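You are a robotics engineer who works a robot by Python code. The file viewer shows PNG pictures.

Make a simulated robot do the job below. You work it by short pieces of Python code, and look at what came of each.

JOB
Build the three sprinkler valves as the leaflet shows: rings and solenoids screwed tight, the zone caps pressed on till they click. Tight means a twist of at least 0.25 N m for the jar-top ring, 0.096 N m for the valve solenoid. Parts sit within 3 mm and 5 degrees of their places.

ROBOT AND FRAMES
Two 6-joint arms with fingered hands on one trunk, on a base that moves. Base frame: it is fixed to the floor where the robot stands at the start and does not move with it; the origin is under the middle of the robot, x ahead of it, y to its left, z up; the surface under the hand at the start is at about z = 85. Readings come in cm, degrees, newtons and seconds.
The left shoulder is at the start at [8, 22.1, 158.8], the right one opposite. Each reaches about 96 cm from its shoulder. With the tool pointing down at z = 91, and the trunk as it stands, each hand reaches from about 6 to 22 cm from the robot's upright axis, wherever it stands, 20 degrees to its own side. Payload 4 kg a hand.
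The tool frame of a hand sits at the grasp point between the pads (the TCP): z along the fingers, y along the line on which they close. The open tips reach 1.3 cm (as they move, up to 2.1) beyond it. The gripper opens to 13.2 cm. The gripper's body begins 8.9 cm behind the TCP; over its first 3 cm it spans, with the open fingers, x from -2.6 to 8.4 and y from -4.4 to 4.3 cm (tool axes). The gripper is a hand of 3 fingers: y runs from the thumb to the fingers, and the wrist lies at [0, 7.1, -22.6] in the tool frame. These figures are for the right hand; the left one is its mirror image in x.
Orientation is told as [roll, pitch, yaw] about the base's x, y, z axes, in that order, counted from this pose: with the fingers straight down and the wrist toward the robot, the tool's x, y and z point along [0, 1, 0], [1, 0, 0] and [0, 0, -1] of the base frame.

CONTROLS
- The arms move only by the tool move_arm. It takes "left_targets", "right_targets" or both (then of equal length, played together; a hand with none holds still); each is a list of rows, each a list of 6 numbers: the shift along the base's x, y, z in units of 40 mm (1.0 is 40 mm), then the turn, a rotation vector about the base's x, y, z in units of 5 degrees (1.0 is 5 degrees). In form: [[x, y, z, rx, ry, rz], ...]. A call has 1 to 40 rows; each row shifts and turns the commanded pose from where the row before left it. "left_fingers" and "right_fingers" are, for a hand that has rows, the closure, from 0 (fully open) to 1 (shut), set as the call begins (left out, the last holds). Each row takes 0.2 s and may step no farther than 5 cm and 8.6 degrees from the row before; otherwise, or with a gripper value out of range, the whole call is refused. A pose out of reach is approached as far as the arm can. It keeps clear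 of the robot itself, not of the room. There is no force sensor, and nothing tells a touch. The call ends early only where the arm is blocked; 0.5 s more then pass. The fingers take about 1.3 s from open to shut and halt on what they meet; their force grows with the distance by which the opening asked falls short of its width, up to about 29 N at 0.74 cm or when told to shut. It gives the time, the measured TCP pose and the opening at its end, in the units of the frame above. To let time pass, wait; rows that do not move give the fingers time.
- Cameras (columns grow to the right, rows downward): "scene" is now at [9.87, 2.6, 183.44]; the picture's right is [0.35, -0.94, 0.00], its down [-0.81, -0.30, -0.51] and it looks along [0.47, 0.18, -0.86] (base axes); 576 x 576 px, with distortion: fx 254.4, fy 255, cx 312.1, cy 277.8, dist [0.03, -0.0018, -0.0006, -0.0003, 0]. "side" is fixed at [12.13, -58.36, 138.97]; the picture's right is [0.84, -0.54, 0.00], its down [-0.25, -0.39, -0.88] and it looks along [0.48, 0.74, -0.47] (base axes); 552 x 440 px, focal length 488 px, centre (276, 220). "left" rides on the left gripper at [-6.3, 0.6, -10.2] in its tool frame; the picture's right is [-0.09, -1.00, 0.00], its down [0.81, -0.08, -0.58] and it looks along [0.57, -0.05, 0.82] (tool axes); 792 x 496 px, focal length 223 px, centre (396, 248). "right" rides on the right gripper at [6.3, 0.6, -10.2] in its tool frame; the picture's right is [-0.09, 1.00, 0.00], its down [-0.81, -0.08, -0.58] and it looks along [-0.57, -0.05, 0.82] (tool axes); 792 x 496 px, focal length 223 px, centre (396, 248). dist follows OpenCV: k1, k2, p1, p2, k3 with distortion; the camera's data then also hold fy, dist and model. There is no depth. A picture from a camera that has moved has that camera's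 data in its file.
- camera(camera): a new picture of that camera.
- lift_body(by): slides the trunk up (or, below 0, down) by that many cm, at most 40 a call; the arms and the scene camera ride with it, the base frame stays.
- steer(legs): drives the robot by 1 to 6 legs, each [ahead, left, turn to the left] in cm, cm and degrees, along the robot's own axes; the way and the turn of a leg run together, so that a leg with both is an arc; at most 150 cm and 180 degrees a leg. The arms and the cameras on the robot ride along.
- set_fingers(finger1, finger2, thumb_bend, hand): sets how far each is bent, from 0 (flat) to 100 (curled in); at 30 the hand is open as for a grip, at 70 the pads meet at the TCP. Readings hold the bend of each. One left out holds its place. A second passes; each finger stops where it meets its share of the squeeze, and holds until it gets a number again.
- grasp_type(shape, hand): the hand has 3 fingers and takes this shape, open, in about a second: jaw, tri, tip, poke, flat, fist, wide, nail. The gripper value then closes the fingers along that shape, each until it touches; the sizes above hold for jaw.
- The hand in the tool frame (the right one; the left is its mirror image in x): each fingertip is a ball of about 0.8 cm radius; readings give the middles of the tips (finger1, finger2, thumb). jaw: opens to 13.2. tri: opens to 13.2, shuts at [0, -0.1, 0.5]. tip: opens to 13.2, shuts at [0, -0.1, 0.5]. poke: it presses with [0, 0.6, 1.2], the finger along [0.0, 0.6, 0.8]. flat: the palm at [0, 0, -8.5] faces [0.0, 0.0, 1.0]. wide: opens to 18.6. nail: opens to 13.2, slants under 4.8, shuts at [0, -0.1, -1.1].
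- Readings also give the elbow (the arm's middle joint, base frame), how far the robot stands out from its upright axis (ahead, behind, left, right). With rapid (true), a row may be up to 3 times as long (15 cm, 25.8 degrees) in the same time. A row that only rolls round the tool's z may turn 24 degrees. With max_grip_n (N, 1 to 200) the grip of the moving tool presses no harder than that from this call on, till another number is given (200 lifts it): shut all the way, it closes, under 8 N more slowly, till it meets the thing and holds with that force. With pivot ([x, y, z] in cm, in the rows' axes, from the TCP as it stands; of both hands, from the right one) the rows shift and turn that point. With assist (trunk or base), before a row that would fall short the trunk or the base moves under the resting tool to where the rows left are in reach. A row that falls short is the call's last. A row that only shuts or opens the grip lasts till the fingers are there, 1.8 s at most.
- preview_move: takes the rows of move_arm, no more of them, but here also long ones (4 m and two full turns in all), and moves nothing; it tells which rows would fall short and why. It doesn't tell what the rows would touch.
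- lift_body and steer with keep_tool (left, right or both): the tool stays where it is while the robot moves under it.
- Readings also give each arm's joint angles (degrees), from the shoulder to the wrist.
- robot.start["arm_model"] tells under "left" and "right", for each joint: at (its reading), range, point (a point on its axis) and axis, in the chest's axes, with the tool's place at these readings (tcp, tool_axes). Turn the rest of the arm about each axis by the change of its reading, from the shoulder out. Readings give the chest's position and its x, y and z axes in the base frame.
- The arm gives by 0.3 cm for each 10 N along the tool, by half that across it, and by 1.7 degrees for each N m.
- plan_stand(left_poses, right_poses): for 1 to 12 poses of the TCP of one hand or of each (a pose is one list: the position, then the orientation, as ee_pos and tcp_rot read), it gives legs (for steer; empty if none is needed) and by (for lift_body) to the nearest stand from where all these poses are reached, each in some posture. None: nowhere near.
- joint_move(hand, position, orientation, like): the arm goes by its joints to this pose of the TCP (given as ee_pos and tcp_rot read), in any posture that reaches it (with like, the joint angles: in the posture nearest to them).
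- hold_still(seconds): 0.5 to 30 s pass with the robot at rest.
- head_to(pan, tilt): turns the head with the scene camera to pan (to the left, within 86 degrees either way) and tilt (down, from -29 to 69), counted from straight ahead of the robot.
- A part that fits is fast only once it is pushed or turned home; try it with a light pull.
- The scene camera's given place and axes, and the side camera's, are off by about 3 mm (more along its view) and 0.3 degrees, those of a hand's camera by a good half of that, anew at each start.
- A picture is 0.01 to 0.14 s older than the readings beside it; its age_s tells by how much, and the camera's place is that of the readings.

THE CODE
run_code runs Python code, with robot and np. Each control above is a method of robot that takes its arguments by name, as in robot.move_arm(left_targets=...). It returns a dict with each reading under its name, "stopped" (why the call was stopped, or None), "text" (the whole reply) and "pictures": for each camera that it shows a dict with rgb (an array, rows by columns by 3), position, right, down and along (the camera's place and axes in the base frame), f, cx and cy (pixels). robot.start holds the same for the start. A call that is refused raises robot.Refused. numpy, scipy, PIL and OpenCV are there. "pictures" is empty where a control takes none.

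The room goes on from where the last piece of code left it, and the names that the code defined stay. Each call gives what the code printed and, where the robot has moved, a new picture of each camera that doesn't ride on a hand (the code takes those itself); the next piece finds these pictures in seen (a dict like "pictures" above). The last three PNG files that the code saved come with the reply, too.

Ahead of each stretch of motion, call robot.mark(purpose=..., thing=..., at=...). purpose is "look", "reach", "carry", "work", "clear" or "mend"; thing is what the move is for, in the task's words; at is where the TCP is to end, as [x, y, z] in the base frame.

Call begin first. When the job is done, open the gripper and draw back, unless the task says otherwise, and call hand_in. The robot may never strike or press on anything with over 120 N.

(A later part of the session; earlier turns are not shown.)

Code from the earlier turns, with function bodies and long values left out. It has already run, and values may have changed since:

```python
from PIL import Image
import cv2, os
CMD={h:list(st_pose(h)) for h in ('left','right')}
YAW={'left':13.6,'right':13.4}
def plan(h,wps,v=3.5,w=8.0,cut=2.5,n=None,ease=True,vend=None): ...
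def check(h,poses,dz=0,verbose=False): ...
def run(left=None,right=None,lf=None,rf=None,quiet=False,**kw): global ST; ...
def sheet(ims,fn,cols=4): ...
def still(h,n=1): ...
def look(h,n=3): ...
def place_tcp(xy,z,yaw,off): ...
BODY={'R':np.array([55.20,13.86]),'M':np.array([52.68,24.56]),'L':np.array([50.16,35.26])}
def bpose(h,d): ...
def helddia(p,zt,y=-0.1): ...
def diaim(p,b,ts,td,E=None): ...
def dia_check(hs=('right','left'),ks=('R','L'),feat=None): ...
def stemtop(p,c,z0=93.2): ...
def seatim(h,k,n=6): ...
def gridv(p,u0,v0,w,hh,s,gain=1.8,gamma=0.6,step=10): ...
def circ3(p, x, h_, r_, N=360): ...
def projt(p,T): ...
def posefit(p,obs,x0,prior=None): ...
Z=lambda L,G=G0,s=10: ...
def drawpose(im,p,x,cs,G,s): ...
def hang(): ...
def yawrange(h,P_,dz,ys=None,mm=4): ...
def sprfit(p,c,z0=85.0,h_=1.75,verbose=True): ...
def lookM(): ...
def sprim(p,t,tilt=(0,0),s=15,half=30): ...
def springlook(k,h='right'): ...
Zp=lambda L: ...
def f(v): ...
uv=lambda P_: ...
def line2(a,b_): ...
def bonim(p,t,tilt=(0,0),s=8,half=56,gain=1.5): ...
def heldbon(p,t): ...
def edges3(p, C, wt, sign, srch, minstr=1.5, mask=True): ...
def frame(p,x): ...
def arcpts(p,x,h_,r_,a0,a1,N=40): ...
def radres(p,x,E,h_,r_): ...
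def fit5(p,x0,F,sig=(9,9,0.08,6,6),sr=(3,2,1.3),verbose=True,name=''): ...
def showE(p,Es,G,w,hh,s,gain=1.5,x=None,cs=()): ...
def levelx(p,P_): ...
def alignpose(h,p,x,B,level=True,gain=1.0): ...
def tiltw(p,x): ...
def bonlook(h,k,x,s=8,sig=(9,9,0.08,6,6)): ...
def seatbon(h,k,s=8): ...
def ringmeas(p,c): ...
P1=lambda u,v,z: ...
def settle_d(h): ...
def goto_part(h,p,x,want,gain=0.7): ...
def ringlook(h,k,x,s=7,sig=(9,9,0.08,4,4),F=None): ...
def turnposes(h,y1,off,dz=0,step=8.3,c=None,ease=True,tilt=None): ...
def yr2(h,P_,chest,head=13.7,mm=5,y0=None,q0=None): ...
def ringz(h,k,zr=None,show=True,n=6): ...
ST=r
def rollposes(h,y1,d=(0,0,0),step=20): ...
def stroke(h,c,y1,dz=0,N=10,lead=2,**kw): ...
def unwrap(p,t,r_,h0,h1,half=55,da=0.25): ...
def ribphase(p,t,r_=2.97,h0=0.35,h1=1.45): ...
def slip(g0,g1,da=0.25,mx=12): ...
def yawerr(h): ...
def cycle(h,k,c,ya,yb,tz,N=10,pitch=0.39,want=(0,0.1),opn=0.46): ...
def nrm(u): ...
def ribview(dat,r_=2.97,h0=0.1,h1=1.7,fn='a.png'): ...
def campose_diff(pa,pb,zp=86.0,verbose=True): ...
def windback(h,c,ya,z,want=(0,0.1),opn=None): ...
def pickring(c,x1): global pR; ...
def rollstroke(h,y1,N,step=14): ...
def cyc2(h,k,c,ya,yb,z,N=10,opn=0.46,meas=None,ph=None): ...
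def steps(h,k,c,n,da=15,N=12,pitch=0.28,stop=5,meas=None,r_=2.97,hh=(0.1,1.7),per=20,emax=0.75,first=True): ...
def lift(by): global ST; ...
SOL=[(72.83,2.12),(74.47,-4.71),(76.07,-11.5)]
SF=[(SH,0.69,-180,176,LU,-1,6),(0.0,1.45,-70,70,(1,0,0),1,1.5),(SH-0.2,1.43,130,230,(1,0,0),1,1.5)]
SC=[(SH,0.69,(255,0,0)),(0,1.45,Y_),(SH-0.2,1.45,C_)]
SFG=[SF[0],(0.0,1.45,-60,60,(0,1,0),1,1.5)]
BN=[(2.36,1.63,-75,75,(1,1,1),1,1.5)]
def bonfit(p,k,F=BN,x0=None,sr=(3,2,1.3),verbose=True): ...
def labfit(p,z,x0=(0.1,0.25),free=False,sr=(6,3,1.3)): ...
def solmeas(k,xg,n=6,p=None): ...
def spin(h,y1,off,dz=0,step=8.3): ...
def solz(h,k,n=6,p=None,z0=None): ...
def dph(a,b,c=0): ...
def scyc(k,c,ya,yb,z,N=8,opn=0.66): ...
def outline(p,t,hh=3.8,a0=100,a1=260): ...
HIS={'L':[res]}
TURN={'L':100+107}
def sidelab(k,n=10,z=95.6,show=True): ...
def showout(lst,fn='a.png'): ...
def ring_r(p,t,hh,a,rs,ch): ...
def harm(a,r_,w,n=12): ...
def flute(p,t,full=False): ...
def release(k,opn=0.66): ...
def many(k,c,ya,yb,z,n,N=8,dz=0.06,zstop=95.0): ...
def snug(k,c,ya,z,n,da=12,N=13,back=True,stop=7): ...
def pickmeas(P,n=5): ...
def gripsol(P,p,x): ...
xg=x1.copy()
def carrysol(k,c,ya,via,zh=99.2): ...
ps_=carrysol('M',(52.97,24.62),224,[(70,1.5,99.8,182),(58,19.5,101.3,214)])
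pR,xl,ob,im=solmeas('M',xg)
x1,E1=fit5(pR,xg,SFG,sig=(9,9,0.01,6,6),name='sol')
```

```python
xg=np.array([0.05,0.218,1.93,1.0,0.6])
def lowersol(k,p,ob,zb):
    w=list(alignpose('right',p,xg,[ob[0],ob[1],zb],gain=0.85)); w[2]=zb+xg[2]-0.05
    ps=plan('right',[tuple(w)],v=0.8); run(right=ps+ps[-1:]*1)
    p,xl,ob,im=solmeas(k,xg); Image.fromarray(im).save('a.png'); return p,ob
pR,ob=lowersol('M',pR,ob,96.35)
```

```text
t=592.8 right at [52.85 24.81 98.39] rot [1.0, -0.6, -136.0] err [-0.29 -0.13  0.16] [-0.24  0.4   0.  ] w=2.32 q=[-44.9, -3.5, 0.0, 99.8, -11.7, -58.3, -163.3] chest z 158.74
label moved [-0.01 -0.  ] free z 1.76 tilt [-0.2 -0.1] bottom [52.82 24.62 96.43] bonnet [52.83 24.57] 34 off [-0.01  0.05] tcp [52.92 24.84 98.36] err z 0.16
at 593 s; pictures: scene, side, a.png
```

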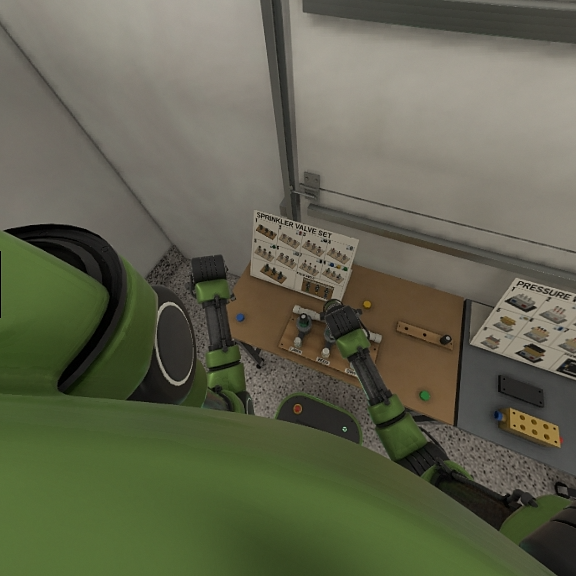

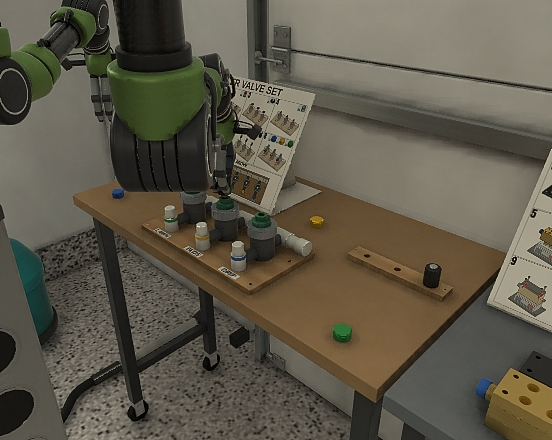

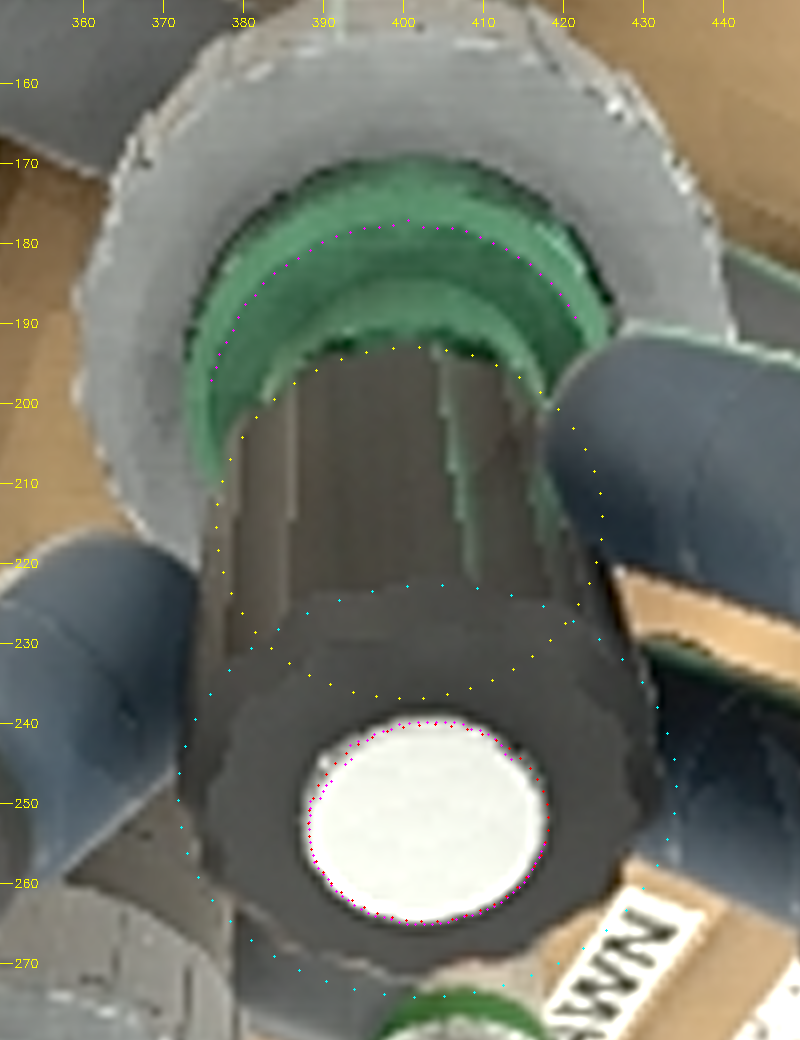

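```python
def seatsol(k,d,zc):
    w=np.array(bpose('right',[d[0],d[1],0])); z0=w[2]; ps=[]
    for f in (0.4,0.75,1,1): x=w.copy(); x[2]=z0+f*(zc-z0); ps.append(x)
    run(right=ps); p,xl,ob,im=solmeas(k,xg); Image.fromarray(im).save('a.png'); return p,ob
pR,ob=seatsol('M',(0,-0.02),97.66)
```

```text
t=593.6 right at [52.84 24.7  97.93] rot [1.1, -0.5, -135.9] err [-0.3  -0.22  0.27] [-0.25  0.26  0.1 ] w=2.32 q=[-44.9, -3.5, 0.0, 99.1, -11.9, -57.6, -163.1] chest z 158.71
label moved [-0.01 -0.04] free z 1.75 tilt [-0.3 -0. ] bottom [52.65 24.61 96.03] bonnet [52.69 24.61] 33 off [-0.03 -0.  ] tcp [52.76 24.83 97.95] err z 0.27
at 594 s; pictures: scene, side, a.png
```

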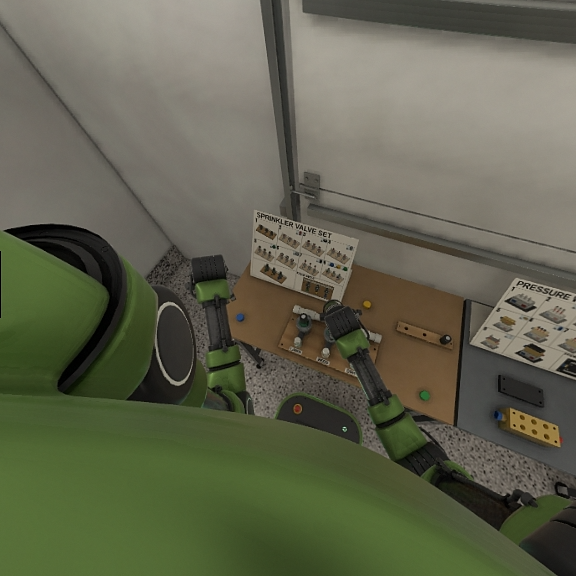

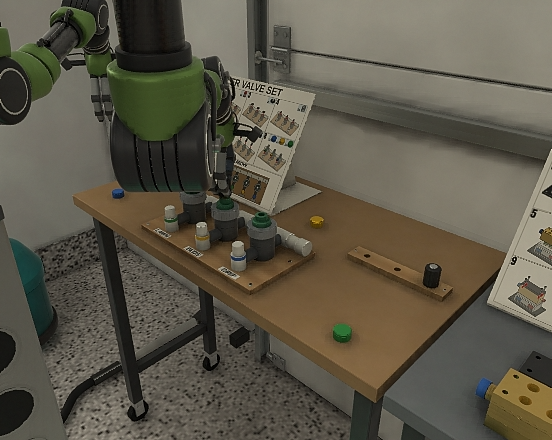

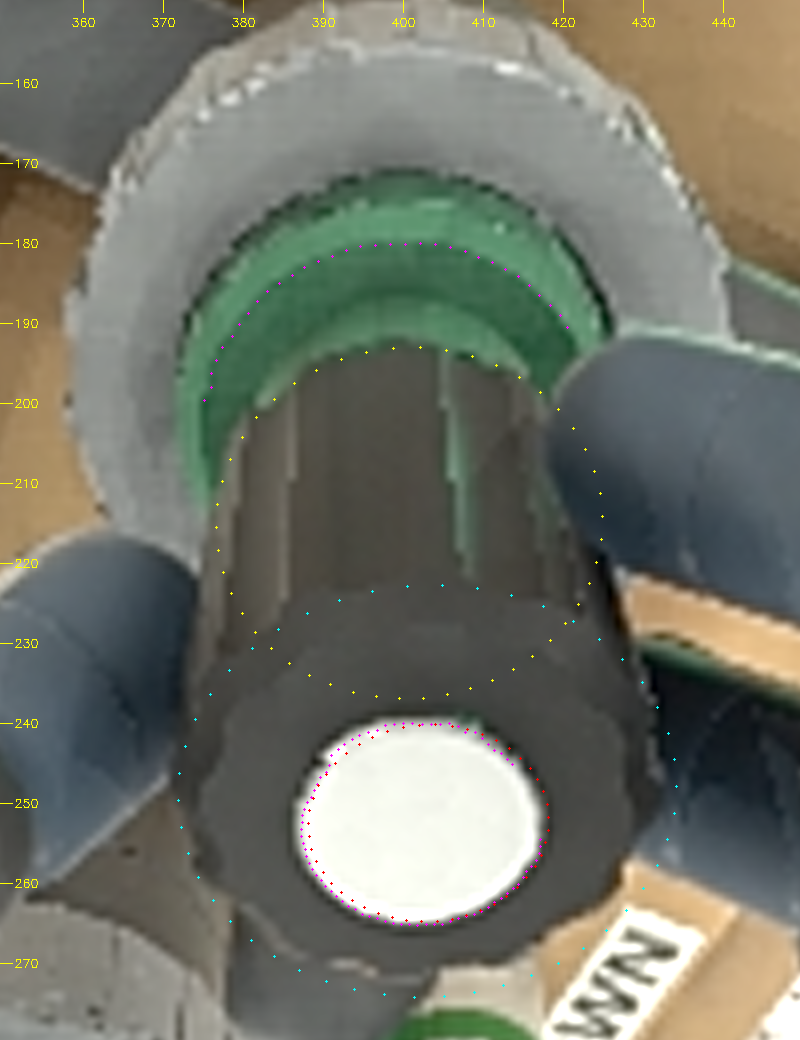

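```python
robot.mark(purpose='work',thing='valve solenoid',at=[52.8,24.6,97.6])
ps_=spin('right',127,(0.05,0.21),dz=-0.03); print(check('right',ps_)); cSM=(CMD['right'][0]+CMD['right'][1]@[0.05,0.21,0.45])[:2]; print(cSM)
assert check('right',ps_)[0][0]>3
run(right=ps_)
pR,t,z,im=solz('right','M'); Image.fromarray(im).save('a.png'); print(flute(pR,t))
for ya,yb in ((226,124),(227,122),(225,119)): print(check('right',[np.array([*cSM,97.4,y,0,0]) for y in list(np.linspace(127,ya,8))+list(np.linspace(ya,yb,8))]))
```

```text
((np.float64(6.5), 12, array([ -49.,   13.,   79.,  -37., -108.,  -71.])), array([ -49.,   13.,   79.,  -37., -108.,  -71.]))
[53.03 24.73]
t=596.8 right at [52.94 24.43 97.88] rot [1.1, -0.1, 126.8] err [-0.27 -0.17  0.25] [-0.03 -0.03 -0.2 ] w=2.32 q=[-49.9, 11.4, 0.0, 81.3, -36.9, -109.7, -71.2] chest z 158.63
axis [52.73 24.5 ] (32) body bottom z 95.984 sideways 0.004 (75) in tool [0.07 0.16 1.77]
(8.4, np.float64(0.038))
((np.float64(5.4), 8, array([ -43.,   -3.,   98.,   -9.,  -55., -167.])), array([ -50.,   12.,   79.,  -36., -110.,  -68.]))
((np.float64(4.0), 8, array([ -43.,   -3.,   98.,   -8.,  -55., -168.])), array([ -50.,   13.,   78.,  -36., -111.,  -66.]))
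((np.float64(3.0), 15, array([ -49.,   13.,   78.,  -35., -112.,  -63.])), array([ -49.,   13.,   78.,  -35., -112.,  -63.]))
at 597 s; pictures: scene, side, a.png
```

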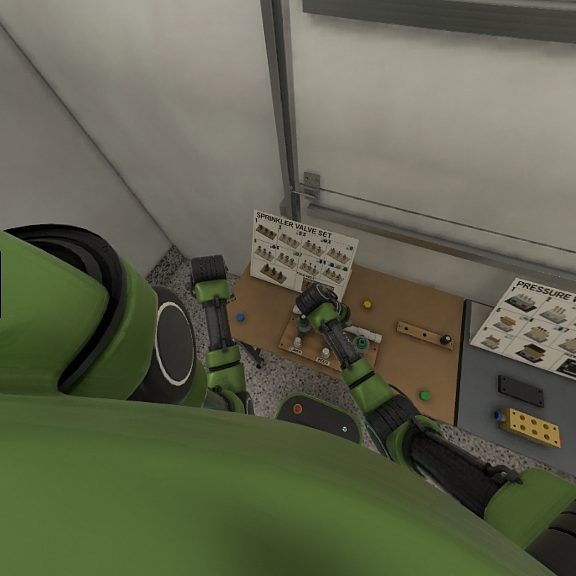

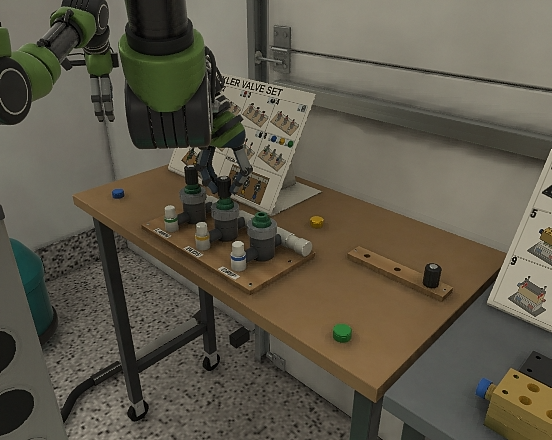

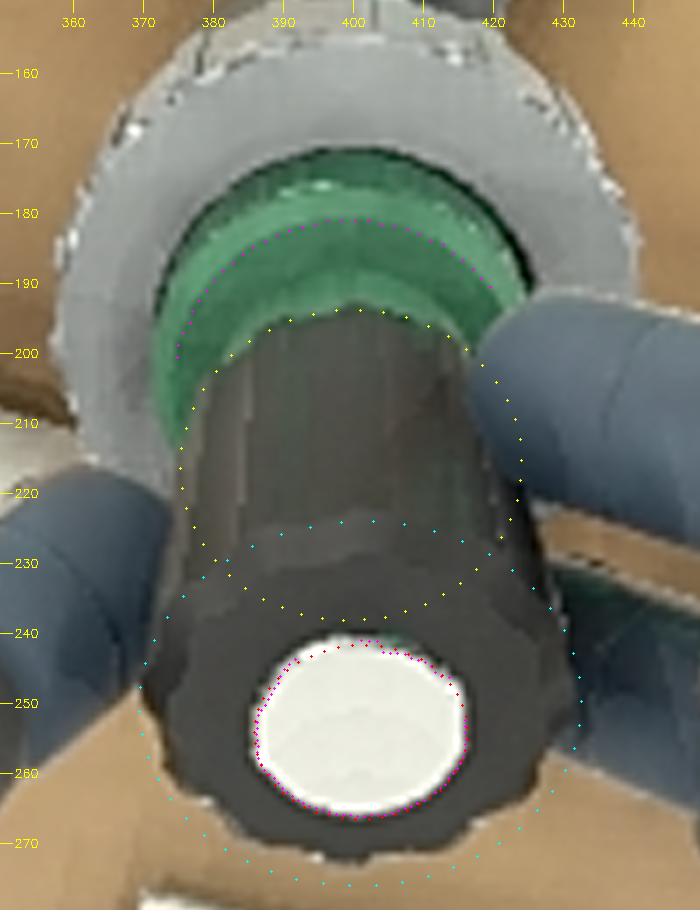

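```python
HIS['M']=[]; TURN['M']=97; cSM=np.array([53.02,24.69])
res=many('M',cSM,226,123,97.58,3)
```

```text
axis [52.81 24.52] (37) body bottom z 96.017 sideways 0.004 (85) in tool [0.16 0.07 1.59]
axis [52.8  24.58] (31) body bottom z 95.980 sideways 0.008 (76) in tool [0.06 0.02 1.65]
== t=603.3 z 96.017 -> 95.980; slip -4.4 (amp 0.034 0.036); yaw err 0.0; w 2.24 q [-50.3, 11.3, 0.0, 81.1, -36.5, -110.9, -66.8]
axis [52.78 24.52] (37) body bottom z 95.824 sideways 0.002 (85) in tool [0.12 0.01 1.55]
axis [52.78 24.67] (30) body bottom z 95.887 sideways 0.001 (74) in tool [ 0.02 -0.01  1.58]
== t=610.2 z 95.824 -> 95.887; slip -10.6 (amp 0.026 0.036); yaw err 0.2; w 2.21 q [-50.1, 11.3, 0.0, 80.9, -36.1, -110.7, -67.0]
{'L': 1210, 'M': 303}
at 610 s; pictures: scene, side, a.png
```

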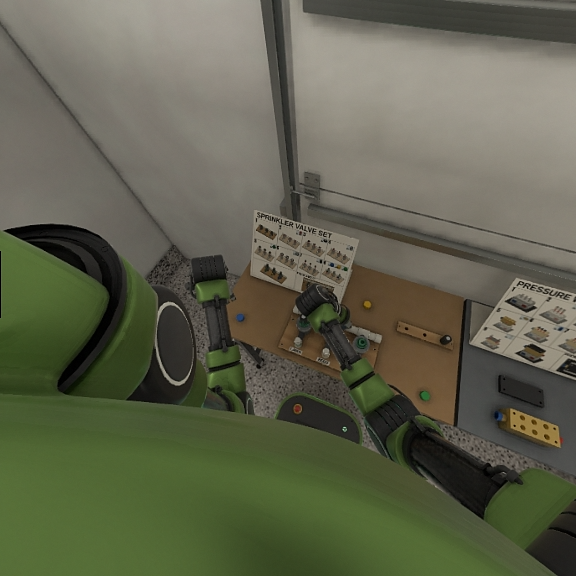

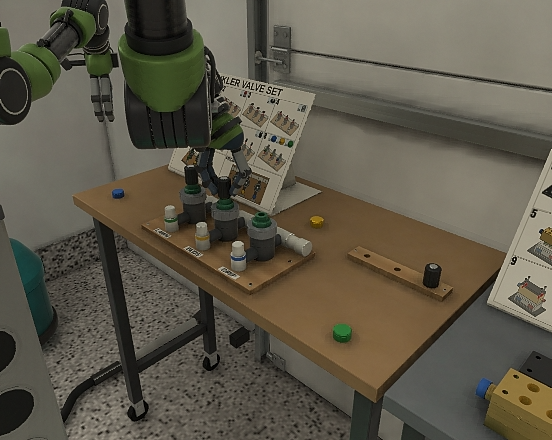

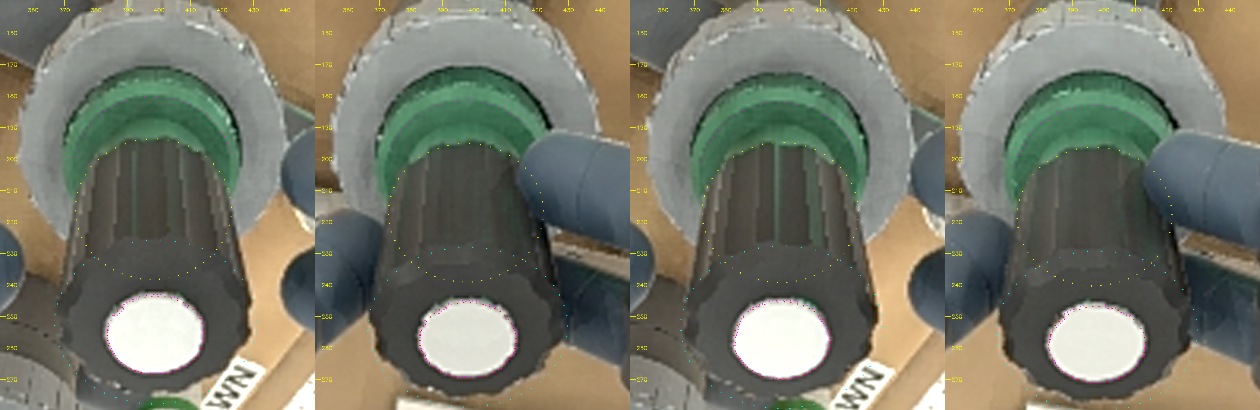

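```python
print(res[3]['tipsnow'],flute(*res[:2],True),flute(*res[3:5],True)); tq=release('M')
```

```text
[[1.24, 1.67, 0.56], [-1.24, 1.5, 0.47], [0.04, -2.24, 0.36]] (-2.0, np.float64(0.02), np.float64(1.16), -3.7, np.float64(0.034), np.float64(1.38)) (-14.4, np.float64(0.038), np.float64(1.35), -12.9, np.float64(0.035), np.float64(1.41))
hand turned [-0.06  0.08  0.01] moved [-0.03  0.01  0.01] 251 pts, med res 0.147
axis [52.74 24.56] (37) body bottom z 95.897 sideways 0.034 (71) in tool [-0.01 -0.05  1.67]
axis [52.78 24.68] (30) body bottom z 95.885 sideways -0.001 (74) in tool [ 0.02 -0.01  1.58]
   torque about -0.01 Nm; flutes (-13.6, np.float64(0.037)) -> (-13.3, np.float64(0.041))
at 611 s; pictures: scene, side
```

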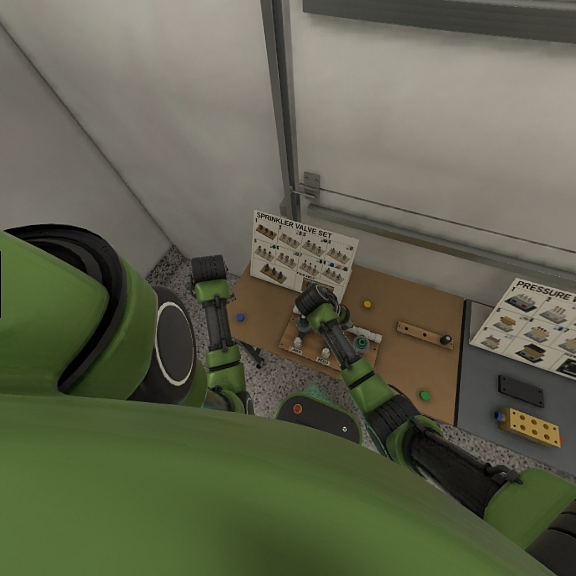

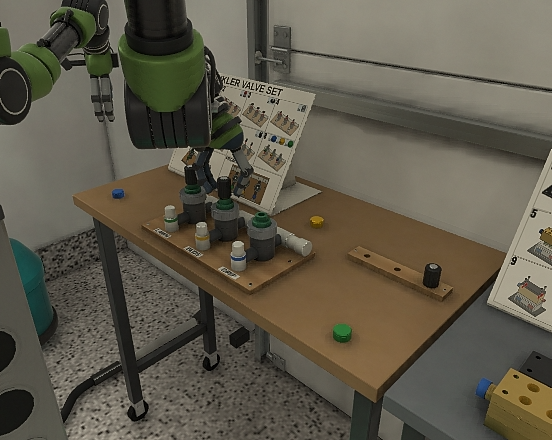

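```python
EFF={'M':97+206-15}
def many(k,c,ya,yb,z,n,N=8,dz=0.055,upto=1090):
    allims=[]
    for i in range(n):
        if EFF[k]+(ya-yb)>upto+25: break
        res,ims,s_=scyc(k,c,ya,yb,z-dz*i,N=N); HIS[k].append(res); TURN[k]+=ya-yb; EFF[k]+=ya-yb+min(s_,0); allims+=ims
        if s_<-12 or s_>2.5 or yawerr('right')>0.25: break
    sheet([cv2.resize(x,None,fx=0.45,fy=0.45) for x in allims[-6:]],'a.png',min(6,len(allims)))
    print(TURN,EFF); return res
cSM=np.array([53.12,24.66])
res=many('M',cSM,226,123,97.5,4)
```

```text
axis [52.82 24.64] (37) body bottom z 95.873 sideways 0.005 (84) in tool [-0.08  0.13  1.67]
axis [52.81 24.64] (29) body bottom z 95.835 sideways 0.008 (87) in tool [-0.07  0.15  1.66]
== t=616.8 z 95.873 -> 95.835; slip -3.3 (amp 0.032 0.034); yaw err 0.0; w 2.25 q [-50.1, 11.1, 0.0, 81.1, -36.4, -110.7, -66.9]
axis [52.8  24.61] (37) body bottom z 95.909 sideways -0.006 (81) in tool [-0.13  0.08  1.63]
axis [52.72 24.52] (29) body bottom z 95.834 sideways -0.018 (67) in tool [-0.04  0.11  1.65]
== t=623.8 z 95.909 -> 95.834; slip -5.9 (amp 0.016 0.037); yaw err 0.2; w 2.05 q [-50.1, 11.4, 0.0, 80.7, -36.3, -110.7, -67.0]
axis [52.84 24.59] (37) body bottom z 95.822 sideways -0.004 (88) in tool [-0.18  0.13  1.73]
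axis [52.85 24.42] (13) body bottom z 95.939 sideways 0.282 (68) in tool [ 0.01 -0.22  1.43]
== t=630.5 z 95.822 -> 95.939; slip 13.0 (amp 0.046 0.019); yaw err 0.4; w 2.08 q [-50.1, 11.1, 0.0, 80.8, -36.2, -110.5, -66.9]
{'L': 1210, 'M': 612} {'M': 587.8}
at 630 s; pictures: scene, side, a.png
```

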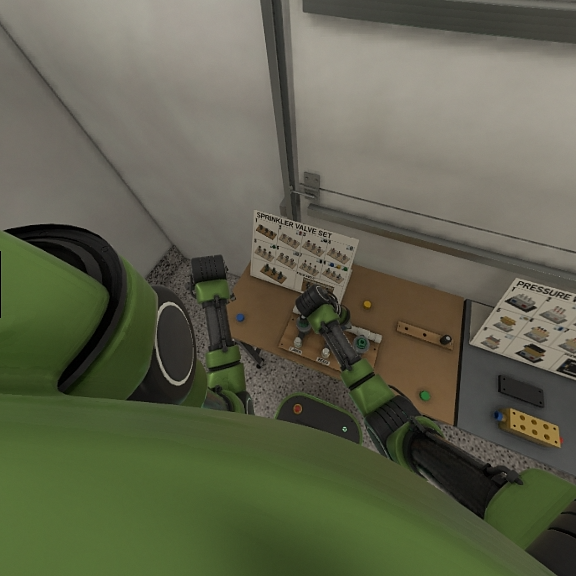

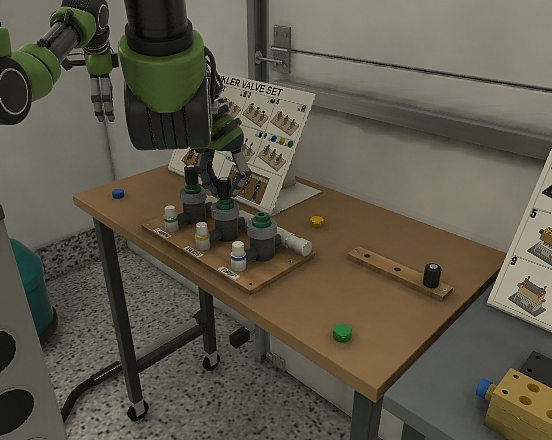

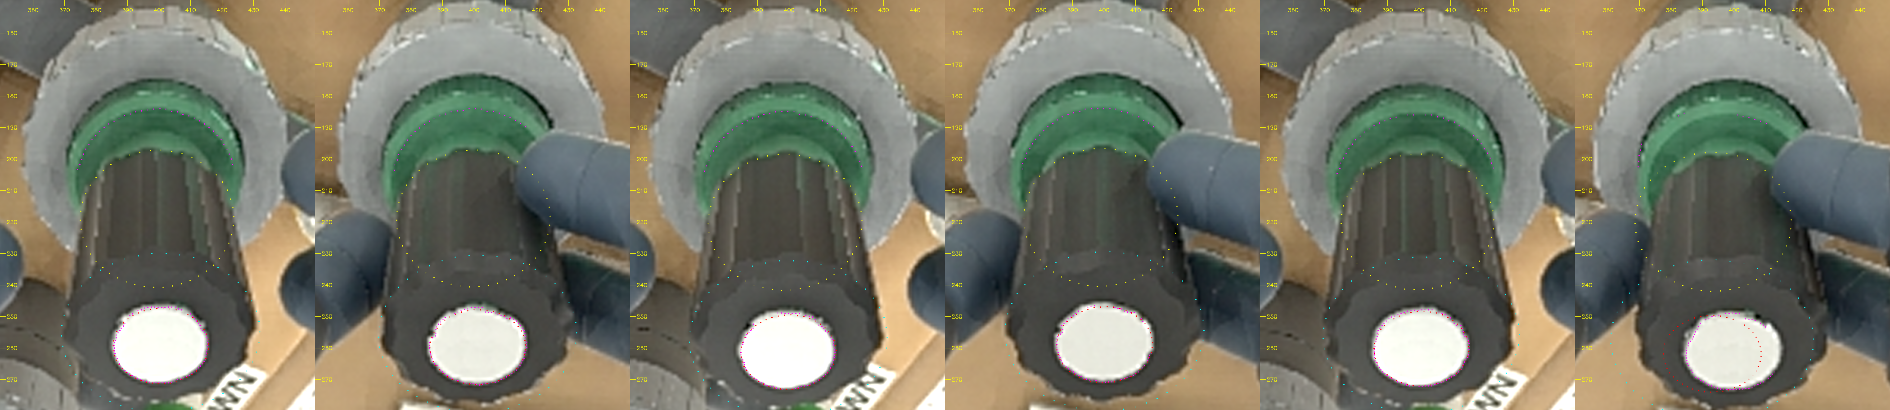

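```python
def bonfit(p,k,F=BN,x0=None,sr=(3,2,1.3),verbose=True):
    best=None
    for d in ((0,0),(0.15,0),(-0.15,0),(0,0.15),(0,-0.15)):
        xb,Eb=fit5(p,levelx(p,[*(BODY[k]+np.array(d)),91.87]),F,sig=(9,9,0.01,.01,.01),sr=sr,verbose=False)
        if len(Eb[0])<5: continue
        sc=(np.abs(radres(p,xb,Eb[0],F[0][0],F[0][1]))<0.03).sum()
        if best is None or sc>best[0]: best=(sc,xb,Eb)
    return best[1],best[2]
for r_ in HIS['M']:
    _,t0,z0,_=solz('right','M',p=r_[0]); _,t1,z1,_=solz('right','M',p=r_[3]); print('   ',np.array(flute(r_[0],t0,True)),np.array(flute(r_[3],t1,True)),r_[3]['tipsnow'])
pR,t,z,im=solz('right','M',n=8); print(flute(pR,t,True)); Image.fromarray(im).save('a.png')
```

```text
axis [52.81 24.52] (37) body bottom z 96.017 sideways 0.004 (85) in tool [0.16 0.07 1.59]
axis [52.8  24.58] (31) body bottom z 95.980 sideways 0.008 (76) in tool [0.06 0.02 1.65]
    [-12.2    0.03   1.28 -11.7    0.04   1.42] [12.6   0.04  1.35 14.9   0.03  1.42] [[1.18, 1.67, 0.47], [-1.14, 1.6, 0.51], [-0.01, -2.15, 0.39]]
axis [52.78 24.52] (37) body bottom z 95.824 sideways 0.002 (85) in tool [0.12 0.01 1.55]
axis [52.78 24.67] (30) body bottom z 95.887 sideways 0.001 (74) in tool [ 0.02 -0.01  1.58]
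    [-2.    0.02  1.16 -3.7   0.03  1.38] [-14.4    0.04   1.35 -12.9    0.04   1.41] [[1.24, 1.67, 0.56], [-1.24, 1.5, 0.47], [0.04, -2.24, 0.36]]
axis [52.82 24.64] (37) body bottom z 95.873 sideways 0.005 (84) in tool [-0.08  0.13  1.67]
axis [52.81 24.64] (29) body bottom z 95.835 sideways 0.008 (87) in tool [-0.07  0.15  1.66]
    [-2.    0.03  1.18 -0.3   0.04  1.41] [-4.5   0.03  1.36 -4.4   0.04  1.4 ] [[1.22, 1.68, 0.52], [-1.23, 1.89, 0.48], [0.02, -1.96, 0.42]]
axis [52.8  24.61] (37) body bottom z 95.909 sideways -0.006 (81) in tool [-0.13  0.08  1.63]
axis [52.72 24.52] (29) body bottom z 95.834 sideways -0.018 (67) in tool [-0.04  0.11  1.65]
    [-10.7    0.03   1.16   9.     0.04   1.43] [6.3  0.04 1.33 7.5  0.04 1.41] [[1.22, 1.69, 0.44], [-1.26, 1.75, 0.49], [-0.03, -1.99, 0.48]]
axis [52.84 24.59] (37) body bottom z 95.822 sideways -0.004 (88) in tool [-0.18  0.13  1.73]
axis [52.81 24.75] (28) body bottom z 95.791 sideways 0.005 (68) in tool [-0.14  0.07  1.58]
    [-13.5    0.06   1.19 -10.4    0.04   1.43] [ 14.9    0.04   1.34 -13.4    0.04   1.44] [[1.23, 1.56, 0.48], [-1.11, 1.86, 0.58], [-0.01, -2.13, 0.41]]
axis [52.82 24.74] (28) body bottom z 95.790 sideways 0.006 (68) in tool [-0.14  0.07  1.58]
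(14.8, np.float64(0.041), np.float64(1.34), -13.4, np.float64(0.039), np.float64(1.44))
at 630 s; pictures: a.png
```

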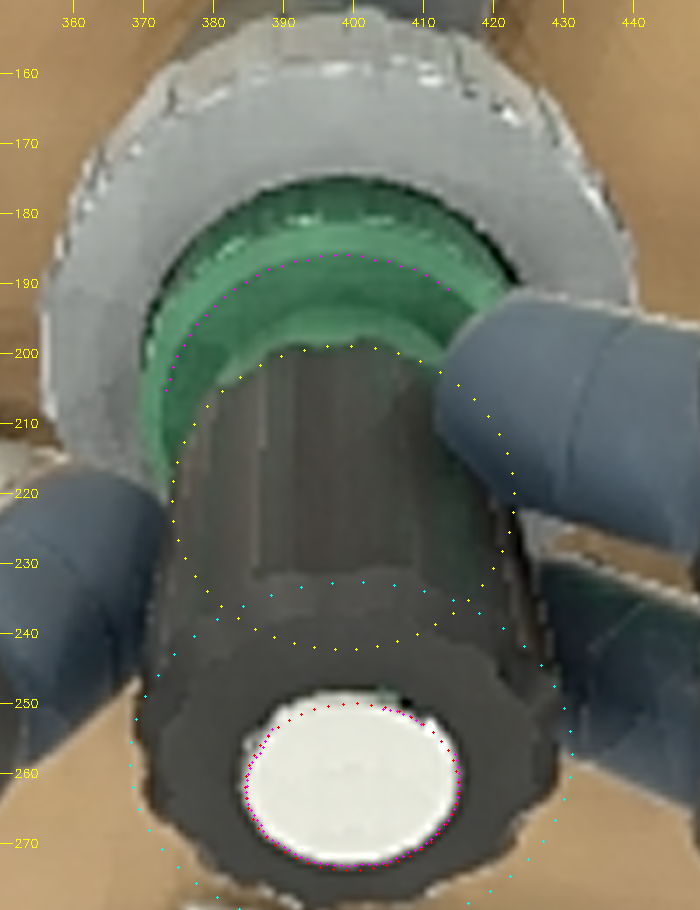

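```python
_fl=flute
def flute(p,t,full=False):
    f=_fl(p,t,True)
    if full: return f
    c=f[4]*np.exp(12j*np.radians(f[3]))
    if 1.3<f[2]<1.4: c=(c+f[1]*np.exp(12j*np.radians(f[0])))/2
    return round(float(np.degrees(np.angle(c))/12),1),round(float(abs(c)),3)
def many(k,c,ya,yb,z,n,N=8,dz=0.055,upto=1090):
    allims=[]
    for i in range(n):
        if EFF[k]+(ya-yb)>upto+25: break
        res,ims,s_=scyc(k,c,ya,yb,z-dz*i,N=N); HIS[k].append(res); TURN[k]+=ya-yb; EFF[k]+=ya-yb+min(s_,0); allims+=ims
        if s_<-12 or s_>2.5 or (yawerr('right')>0.25 and s_<-7): break
    sheet([cv2.resize(x,None,fx=0.45,fy=0.45) for x in allims[-6:]],'a.png',min(6,len(allims)))
    print(TURN,EFF); return res
EFF['M']=588
cSM=np.array([53.07,24.70])
res=many('M',cSM,226,123,97.35,5)
```

```text
axis [52.72 24.51] (37) body bottom z 95.695 sideways -0.005 (66) in tool [0.05 0.07 1.67]
axis [52.93 24.53] (30) body bottom z 95.618 sideways 0.018 (86) in tool [0.09 0.1  1.62]
== t=636.8 z 95.695 -> 95.618; slip -2.2 (amp 0.039 0.036); yaw err -0.0; w 2.11 q [-50.2, 11.3, 0.0, 80.6, -36.4, -110.4, -66.5]
axis [52.79 24.56] (37) body bottom z 95.676 sideways 0.001 (73) in tool [0.   0.03 1.58]
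axis [52.84 24.59] (29) body bottom z 95.589 sideways 0.024 (80) in tool [-0.03  0.03  1.62]
== t=643.4 z 95.676 -> 95.589; slip -0.9 (amp 0.032 0.041); yaw err -0.2; w 2.28 q [-50.1, 11.4, 0.0, 80.4, -36.0, -110.6, -66.5]
axis [52.78 24.5 ] (37) body bottom z 95.641 sideways 0.002 (77) in tool [0.01 0.12 1.59]
axis [52.77 24.53] (28) body bottom z 95.555 sideways 0.013 (79) in tool [-0.05 -0.    1.56]
== t=649.6 z 95.641 -> 95.555; slip -13.8 (amp 0.038 0.038); yaw err 0.1; w 2.08 q [-50.1, 11.5, 0.0, 80.0, -36.1, -110.5, -66.6]
{'L': 1210, 'M': 921} {'M': 880.1}
at 650 s; pictures: scene, side, a.png
```

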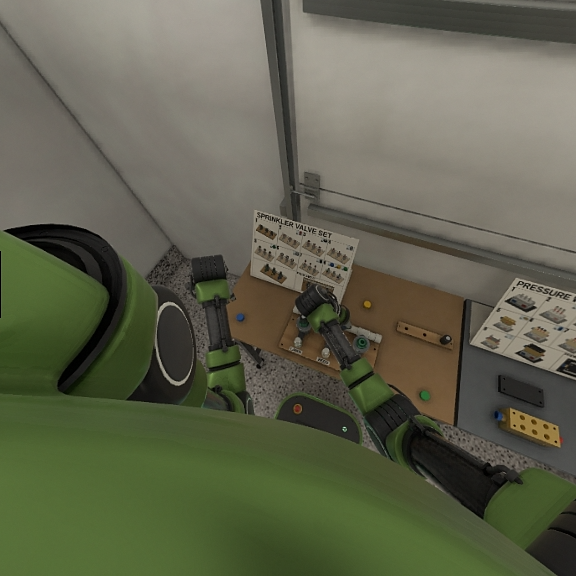

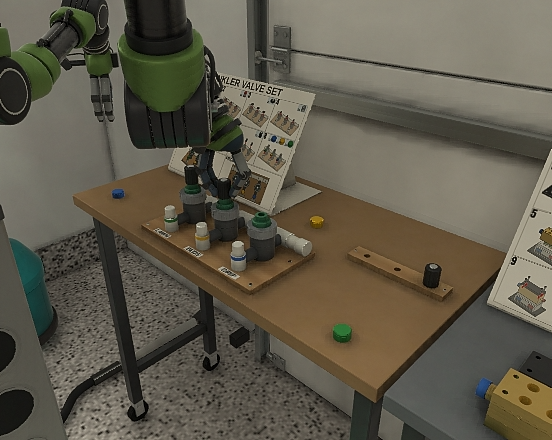

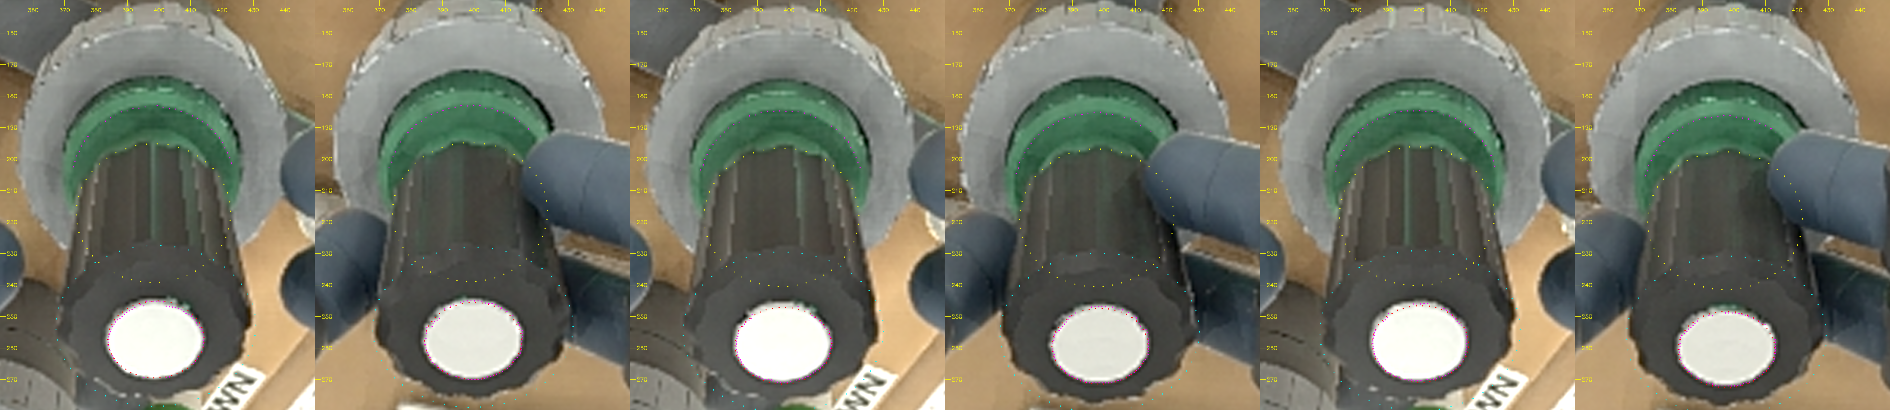

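```python
print(res[3]['tipsnow'],flute(*res[:2],True),flute(*res[3:5],True)); tq=release('M')
```

```text
[[1.22, 1.59, 0.56], [-1.28, 1.74, 0.49], [0.0, -2.03, 0.42]] (-6.9, np.float64(0.041), np.float64(1.29), -6.9, np.float64(0.038), np.float64(1.43)) (9.3, np.float64(0.038), np.float64(1.32), 9.4, np.float64(0.038), np.float64(1.42))
hand turned [0.1  0.06 0.13] moved [0.06 0.07 0.07] 266 pts, med res 0.219
axis [52.86 24.54] (37) body bottom z 95.598 sideways -0.001 (78) in tool [ 0.04 -0.04  1.67]
axis [52.78 24.53] (28) body bottom z 95.554 sideways 0.016 (78) in tool [-0.05 -0.01  1.56]
   torque about -0.08 Nm; flutes (9.7, 0.038) -> (9.5, 0.037)
at 651 s; pictures: scene, side
```

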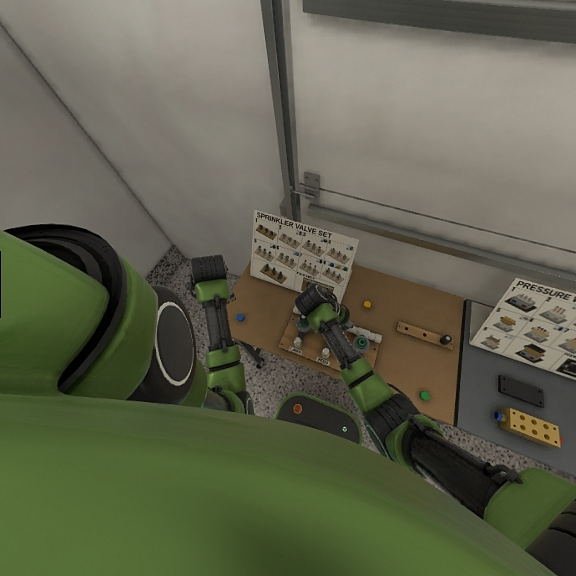

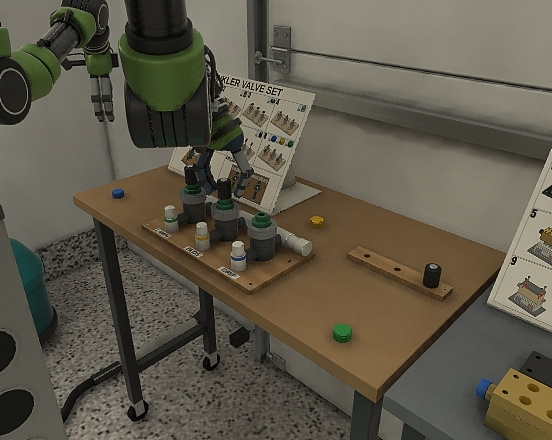

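```python
res=many('M',cSM,226,123,97.18,2)
```

```text
axis [52.67 24.52] (37) body bottom z 95.614 sideways -0.007 (84) in tool [-0.04  0.02  1.69]
axis [52.82 24.51] (29) body bottom z 95.505 sideways 0.001 (76) in tool [0.01 0.05 1.65]
== t=656.2 z 95.614 -> 95.505; slip -2.9 (amp 0.032 0.040); yaw err -0.0; w 2.14 q [-50.1, 11.3, 0.0, 80.4, -36.1, -110.3, -66.5]
axis [52.64 24.59] (37) body bottom z 95.590 sideways -0.005 (78) in tool [-0.03  0.07  1.71]
axis [52.81 24.57] (29) body bottom z 95.408 sideways -0.000 (79) in tool [0.05 0.07 1.67]
== t=662.4 z 95.590 -> 95.408; slip 14.8 (amp 0.039 0.034); yaw err 0.4; w 2.05 q [-50.3, 11.1, 0.0, 80.6, -36.4, -110.2, -66.6]
{'L': 1210, 'M': 1127} {'M': 1083.2}
at 662 s; pictures: scene, side, a.png
```

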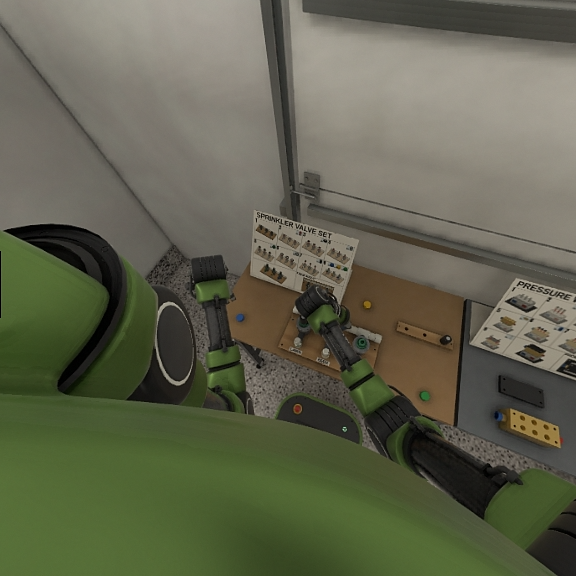

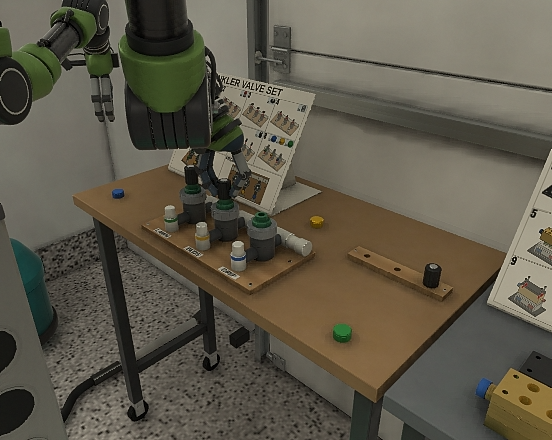

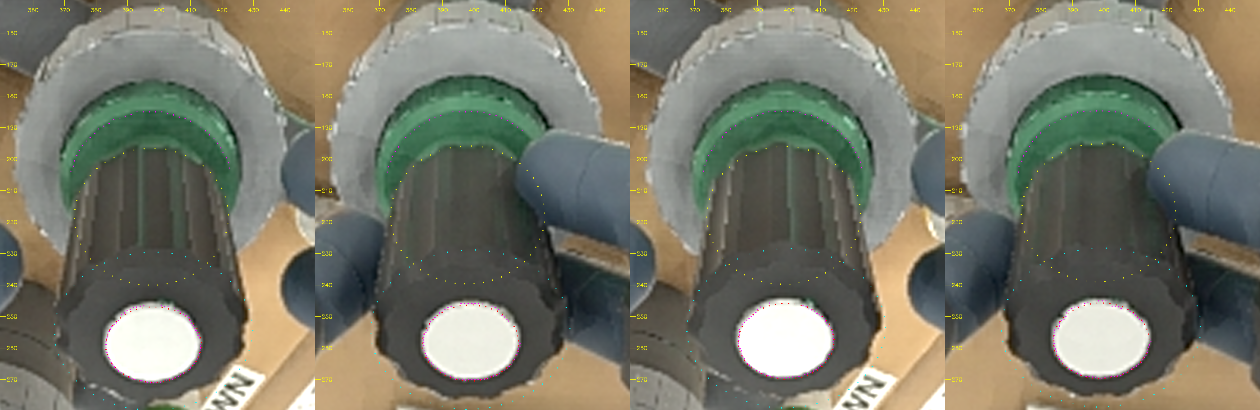

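```python
print(res[3]['tipsnow']); tq=release('M')
p1,t1=snug('M',cSM,200,97.05,6)
```

```text
[[1.18, 1.65, 0.54], [-1.17, 1.68, 0.46], [0.03, -1.99, 0.38]]
hand turned [-0.1   0.34 -0.41] moved [-0.13 -0.02 -0.05] 233 pts, med res 0.318
axis [52.66 24.58] (37) body bottom z 95.496 sideways 0.006 (77) in tool [-0.12 -0.03  1.75]
axis [52.82 24.57] (29) body bottom z 95.406 sideways -0.001 (78) in tool [0.05 0.07 1.67]
   torque about 0.24 Nm; flutes (-11.9, 0.035) -> (-12.4, 0.042)
axis [52.77 24.66] (37) body bottom z 95.557 sideways 0.006 (80) in tool [-0.14  0.05  1.66]
axis [52.9  24.42] (29) body bottom z 95.455 sideways 0.016 (84) in tool [-0.01  0.07  1.53]
-- yaw 188 slip -12.5 total lag -12.5 yaw err 0.1 w 2.28 tips [[1.22, 1.71, 0.42], [-1.22, 1.75, 0.45], [0.0, -1.95, 0.26]]
axis [52.78 24.64] (27) body bottom z 95.506 sideways 0.021 (82) in tool [-0.14  0.05  1.56]
-- yaw 176 slip -5.2 total lag -17.7 yaw err 0.4 w 2.25 tips [[1.28, 1.58, 0.43], [-1.22, 1.75, 0.45], [0.0, -1.95, 0.26]]
axis [52.72 24.54] (27) body bottom z 95.439 sideways 0.004 (84) in tool [-0.2   0.08  1.54]
-- yaw 164 slip -6.9 total lag -24.6 yaw err 0.6 w 2.18 tips [[1.21, 1.55, 0.38], [-1.25, 1.81, 0.47], [0.0, -1.95, 0.26]]
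axis [52.72 24.6 ] (24) body bottom z 95.475 sideways 0.001 (79) in tool [-0.37  0.09  1.53]
-- yaw 152 slip -12.1 total lag -36.7 yaw err 0.7 w 2.19 tips [[1.17, 1.28, 0.44], [-1.21, 1.9, 0.62], [0.0, -1.95, 0.26]]
at 671 s; pictures: scene, side, a.png
```

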